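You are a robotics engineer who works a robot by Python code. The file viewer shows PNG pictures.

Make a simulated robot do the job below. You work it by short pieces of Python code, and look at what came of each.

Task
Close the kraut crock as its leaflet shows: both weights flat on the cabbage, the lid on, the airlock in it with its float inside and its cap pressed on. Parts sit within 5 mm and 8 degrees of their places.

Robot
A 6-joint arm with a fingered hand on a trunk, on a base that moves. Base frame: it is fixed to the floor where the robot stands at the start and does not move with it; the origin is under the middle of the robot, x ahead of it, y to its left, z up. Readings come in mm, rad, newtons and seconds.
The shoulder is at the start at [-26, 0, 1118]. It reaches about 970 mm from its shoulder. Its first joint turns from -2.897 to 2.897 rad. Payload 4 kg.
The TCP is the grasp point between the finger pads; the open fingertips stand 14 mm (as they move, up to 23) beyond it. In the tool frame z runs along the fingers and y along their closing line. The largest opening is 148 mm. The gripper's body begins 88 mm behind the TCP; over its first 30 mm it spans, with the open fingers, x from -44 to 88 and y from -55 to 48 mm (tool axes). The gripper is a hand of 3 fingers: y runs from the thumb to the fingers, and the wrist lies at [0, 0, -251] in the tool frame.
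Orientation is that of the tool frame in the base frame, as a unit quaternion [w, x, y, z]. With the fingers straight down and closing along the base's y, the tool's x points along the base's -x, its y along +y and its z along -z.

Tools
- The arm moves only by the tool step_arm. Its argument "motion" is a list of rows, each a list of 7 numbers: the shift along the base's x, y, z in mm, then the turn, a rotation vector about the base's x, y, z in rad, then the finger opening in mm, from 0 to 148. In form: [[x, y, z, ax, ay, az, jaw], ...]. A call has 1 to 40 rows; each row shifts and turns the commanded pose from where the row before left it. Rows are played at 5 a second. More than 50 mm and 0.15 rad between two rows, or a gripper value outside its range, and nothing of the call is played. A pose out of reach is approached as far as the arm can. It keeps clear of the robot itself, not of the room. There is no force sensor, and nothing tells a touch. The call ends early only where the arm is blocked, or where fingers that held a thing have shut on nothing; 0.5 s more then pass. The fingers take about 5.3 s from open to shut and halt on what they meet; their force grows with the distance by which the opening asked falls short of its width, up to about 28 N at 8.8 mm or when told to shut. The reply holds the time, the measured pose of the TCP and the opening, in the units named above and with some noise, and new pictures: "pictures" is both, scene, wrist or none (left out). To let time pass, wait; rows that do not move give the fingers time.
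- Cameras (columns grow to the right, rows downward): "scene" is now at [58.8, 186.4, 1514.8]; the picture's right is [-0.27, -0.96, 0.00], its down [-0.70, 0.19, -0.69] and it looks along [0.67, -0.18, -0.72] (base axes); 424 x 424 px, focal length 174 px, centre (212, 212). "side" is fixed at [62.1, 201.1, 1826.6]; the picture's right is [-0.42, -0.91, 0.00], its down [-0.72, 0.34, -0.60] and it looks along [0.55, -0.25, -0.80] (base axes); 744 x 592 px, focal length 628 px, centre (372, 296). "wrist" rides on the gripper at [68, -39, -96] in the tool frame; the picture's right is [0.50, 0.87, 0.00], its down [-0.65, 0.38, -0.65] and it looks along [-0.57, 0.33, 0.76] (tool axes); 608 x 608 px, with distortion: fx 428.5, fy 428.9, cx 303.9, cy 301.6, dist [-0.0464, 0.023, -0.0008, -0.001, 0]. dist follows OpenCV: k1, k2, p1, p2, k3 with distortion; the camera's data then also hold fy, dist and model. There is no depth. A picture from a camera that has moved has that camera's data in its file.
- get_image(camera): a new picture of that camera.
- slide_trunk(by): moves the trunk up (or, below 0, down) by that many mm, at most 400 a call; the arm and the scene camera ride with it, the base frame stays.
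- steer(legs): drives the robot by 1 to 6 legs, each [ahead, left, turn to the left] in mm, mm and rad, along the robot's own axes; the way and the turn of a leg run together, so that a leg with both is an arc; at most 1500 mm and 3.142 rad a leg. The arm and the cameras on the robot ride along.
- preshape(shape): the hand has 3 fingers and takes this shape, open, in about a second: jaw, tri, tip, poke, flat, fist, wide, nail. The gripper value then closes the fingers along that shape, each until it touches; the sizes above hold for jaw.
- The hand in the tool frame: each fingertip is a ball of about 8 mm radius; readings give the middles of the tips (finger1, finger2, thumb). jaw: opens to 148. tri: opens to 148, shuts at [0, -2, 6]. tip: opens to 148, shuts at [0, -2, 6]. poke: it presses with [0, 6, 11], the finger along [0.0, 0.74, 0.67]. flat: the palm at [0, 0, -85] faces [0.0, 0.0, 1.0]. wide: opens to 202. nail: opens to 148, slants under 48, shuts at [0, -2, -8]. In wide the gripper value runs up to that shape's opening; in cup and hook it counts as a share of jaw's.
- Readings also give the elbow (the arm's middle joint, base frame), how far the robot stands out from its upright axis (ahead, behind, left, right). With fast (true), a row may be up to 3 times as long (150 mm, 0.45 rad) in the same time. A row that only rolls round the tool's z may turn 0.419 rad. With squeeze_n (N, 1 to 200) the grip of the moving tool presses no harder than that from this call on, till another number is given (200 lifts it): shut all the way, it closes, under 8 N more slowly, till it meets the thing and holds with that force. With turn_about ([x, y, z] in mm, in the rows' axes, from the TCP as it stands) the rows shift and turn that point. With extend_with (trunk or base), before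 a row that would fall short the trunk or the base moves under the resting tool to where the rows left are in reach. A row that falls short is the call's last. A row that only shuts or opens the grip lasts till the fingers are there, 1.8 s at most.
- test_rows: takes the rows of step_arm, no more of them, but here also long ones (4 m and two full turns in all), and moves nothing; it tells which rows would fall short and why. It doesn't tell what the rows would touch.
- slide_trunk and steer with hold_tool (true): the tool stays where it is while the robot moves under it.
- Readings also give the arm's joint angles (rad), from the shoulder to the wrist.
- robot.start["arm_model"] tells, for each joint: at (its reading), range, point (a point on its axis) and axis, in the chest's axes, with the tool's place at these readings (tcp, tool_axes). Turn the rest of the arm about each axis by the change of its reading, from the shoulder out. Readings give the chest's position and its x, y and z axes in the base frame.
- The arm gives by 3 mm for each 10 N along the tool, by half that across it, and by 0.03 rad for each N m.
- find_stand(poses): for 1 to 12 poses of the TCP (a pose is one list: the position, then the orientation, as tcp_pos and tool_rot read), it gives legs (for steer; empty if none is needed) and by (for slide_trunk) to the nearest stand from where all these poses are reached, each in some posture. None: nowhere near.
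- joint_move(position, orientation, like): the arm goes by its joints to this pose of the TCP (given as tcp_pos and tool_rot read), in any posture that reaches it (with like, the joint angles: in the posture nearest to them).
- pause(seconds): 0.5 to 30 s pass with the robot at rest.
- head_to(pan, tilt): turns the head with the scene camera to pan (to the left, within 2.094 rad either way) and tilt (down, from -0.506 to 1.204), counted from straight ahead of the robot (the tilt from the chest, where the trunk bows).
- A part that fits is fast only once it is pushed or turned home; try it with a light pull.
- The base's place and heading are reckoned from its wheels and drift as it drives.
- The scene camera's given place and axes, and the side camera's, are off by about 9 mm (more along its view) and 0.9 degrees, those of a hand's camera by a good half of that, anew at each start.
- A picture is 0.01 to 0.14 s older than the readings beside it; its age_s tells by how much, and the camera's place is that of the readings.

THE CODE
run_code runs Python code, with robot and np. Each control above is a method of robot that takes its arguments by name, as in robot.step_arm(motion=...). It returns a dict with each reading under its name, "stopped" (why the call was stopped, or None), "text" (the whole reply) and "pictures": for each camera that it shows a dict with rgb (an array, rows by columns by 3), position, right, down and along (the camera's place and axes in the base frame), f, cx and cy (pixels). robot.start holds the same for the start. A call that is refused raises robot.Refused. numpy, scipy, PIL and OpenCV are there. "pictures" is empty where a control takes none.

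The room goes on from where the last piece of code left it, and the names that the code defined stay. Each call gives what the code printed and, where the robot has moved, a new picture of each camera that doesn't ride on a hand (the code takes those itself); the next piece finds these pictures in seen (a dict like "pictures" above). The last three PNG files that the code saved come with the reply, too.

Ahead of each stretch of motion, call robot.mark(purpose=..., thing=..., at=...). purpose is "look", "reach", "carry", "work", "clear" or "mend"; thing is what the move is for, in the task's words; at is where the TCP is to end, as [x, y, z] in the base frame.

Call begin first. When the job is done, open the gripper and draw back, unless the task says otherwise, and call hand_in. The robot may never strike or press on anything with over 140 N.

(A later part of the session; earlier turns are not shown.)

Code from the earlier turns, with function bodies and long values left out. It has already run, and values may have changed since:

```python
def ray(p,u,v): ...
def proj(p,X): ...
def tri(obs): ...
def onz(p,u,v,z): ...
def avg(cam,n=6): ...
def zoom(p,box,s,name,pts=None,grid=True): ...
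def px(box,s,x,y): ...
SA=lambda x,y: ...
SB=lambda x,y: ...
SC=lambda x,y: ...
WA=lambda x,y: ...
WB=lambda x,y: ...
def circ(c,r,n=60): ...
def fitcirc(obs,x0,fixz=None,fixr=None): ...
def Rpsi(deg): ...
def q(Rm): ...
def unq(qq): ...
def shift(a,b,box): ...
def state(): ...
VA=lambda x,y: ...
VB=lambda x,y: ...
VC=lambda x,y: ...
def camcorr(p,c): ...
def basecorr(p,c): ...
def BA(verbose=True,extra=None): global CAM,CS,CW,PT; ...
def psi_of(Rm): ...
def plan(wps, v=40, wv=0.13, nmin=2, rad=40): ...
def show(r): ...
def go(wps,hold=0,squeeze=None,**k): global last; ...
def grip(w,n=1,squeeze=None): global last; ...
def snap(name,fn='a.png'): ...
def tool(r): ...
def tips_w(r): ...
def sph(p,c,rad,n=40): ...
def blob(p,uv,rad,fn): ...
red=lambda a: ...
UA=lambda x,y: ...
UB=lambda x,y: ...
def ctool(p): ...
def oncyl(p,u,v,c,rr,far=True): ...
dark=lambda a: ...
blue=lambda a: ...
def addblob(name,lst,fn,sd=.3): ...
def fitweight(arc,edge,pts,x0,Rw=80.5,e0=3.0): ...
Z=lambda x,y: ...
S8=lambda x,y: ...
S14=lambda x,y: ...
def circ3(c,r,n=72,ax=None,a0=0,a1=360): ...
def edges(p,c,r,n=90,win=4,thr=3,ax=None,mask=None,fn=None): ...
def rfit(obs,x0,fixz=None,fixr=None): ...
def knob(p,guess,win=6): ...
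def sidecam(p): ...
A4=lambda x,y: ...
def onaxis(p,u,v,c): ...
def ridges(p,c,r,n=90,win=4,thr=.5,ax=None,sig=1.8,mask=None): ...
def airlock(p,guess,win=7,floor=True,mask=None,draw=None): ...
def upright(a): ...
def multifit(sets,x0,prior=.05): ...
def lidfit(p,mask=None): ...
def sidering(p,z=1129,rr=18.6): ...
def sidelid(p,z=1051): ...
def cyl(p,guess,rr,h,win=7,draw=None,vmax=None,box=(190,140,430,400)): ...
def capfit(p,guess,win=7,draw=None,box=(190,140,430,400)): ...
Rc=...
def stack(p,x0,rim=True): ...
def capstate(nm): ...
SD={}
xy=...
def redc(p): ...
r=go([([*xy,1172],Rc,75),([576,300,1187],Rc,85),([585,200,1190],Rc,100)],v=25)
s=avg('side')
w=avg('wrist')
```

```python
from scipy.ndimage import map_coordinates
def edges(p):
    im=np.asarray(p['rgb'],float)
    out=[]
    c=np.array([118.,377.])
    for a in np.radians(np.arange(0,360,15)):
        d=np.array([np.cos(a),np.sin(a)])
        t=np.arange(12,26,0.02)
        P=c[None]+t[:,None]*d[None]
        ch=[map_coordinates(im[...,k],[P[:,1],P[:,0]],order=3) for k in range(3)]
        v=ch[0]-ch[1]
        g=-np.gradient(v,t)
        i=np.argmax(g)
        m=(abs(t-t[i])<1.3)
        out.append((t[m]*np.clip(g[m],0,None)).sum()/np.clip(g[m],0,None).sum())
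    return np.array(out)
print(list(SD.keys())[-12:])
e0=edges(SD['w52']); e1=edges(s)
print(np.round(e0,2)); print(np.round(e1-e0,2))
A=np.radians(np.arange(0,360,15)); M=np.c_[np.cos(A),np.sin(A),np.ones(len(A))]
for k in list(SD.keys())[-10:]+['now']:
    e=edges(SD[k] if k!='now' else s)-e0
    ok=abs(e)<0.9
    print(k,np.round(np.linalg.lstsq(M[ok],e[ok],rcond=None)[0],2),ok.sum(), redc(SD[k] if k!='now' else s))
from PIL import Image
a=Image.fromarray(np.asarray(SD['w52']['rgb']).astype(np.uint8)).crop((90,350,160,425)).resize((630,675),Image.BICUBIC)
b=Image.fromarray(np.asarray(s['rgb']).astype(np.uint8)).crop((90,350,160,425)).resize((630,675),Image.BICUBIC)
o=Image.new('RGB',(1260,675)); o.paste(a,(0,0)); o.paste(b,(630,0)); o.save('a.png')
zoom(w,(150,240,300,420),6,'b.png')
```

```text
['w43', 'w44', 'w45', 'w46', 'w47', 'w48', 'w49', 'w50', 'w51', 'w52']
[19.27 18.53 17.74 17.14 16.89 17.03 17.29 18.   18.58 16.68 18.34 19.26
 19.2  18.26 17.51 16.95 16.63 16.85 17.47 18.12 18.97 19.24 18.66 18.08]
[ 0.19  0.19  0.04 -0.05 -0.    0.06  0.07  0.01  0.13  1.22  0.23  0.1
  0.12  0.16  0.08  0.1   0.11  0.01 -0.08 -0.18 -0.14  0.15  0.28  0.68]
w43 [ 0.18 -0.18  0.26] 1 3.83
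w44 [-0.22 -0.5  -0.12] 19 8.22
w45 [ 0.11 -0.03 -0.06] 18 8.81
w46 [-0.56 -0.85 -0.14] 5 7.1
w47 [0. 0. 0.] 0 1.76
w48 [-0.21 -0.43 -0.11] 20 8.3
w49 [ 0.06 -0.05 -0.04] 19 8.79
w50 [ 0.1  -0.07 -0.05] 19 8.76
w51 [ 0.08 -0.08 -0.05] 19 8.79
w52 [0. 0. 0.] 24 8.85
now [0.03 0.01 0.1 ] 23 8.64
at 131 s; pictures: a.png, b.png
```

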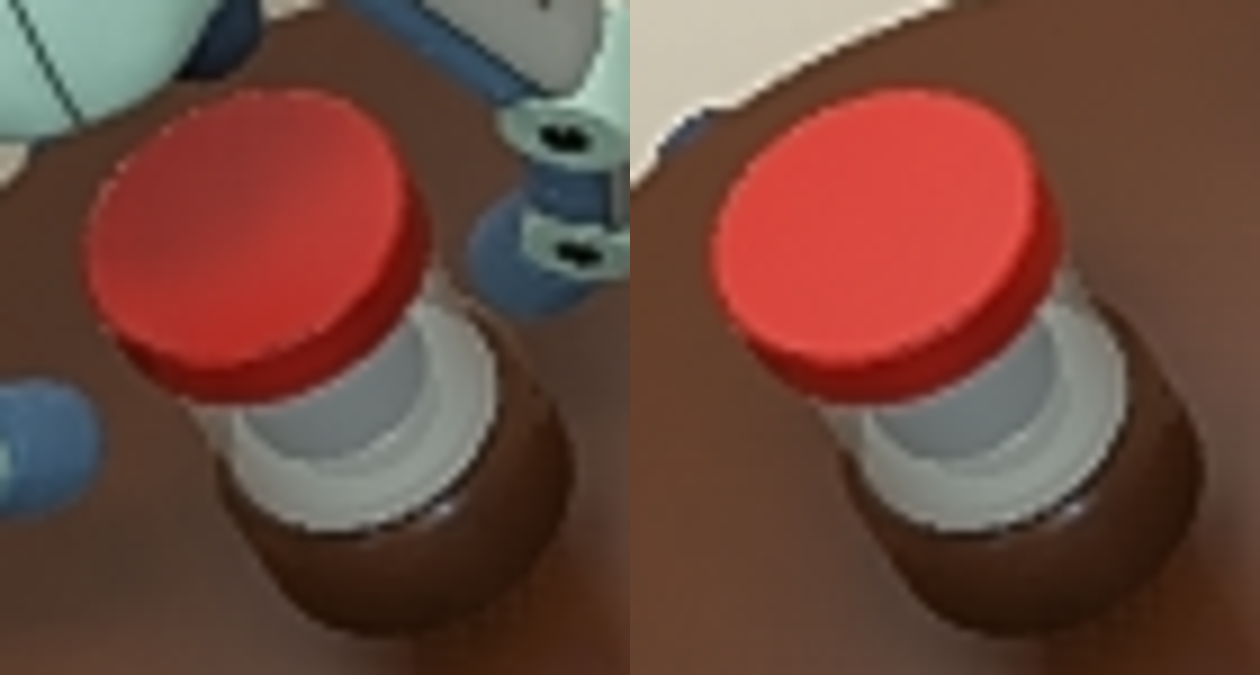

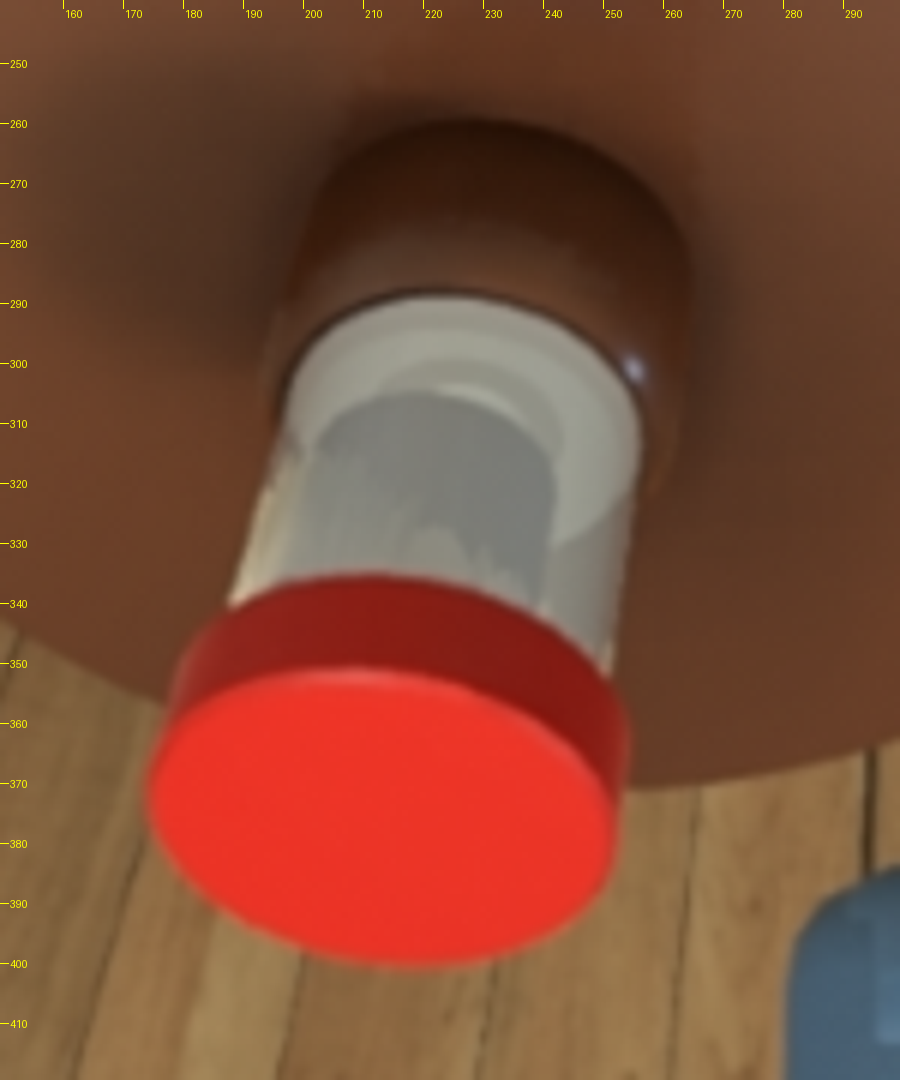

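Request:
hand_in()

```text
Handed in.
```

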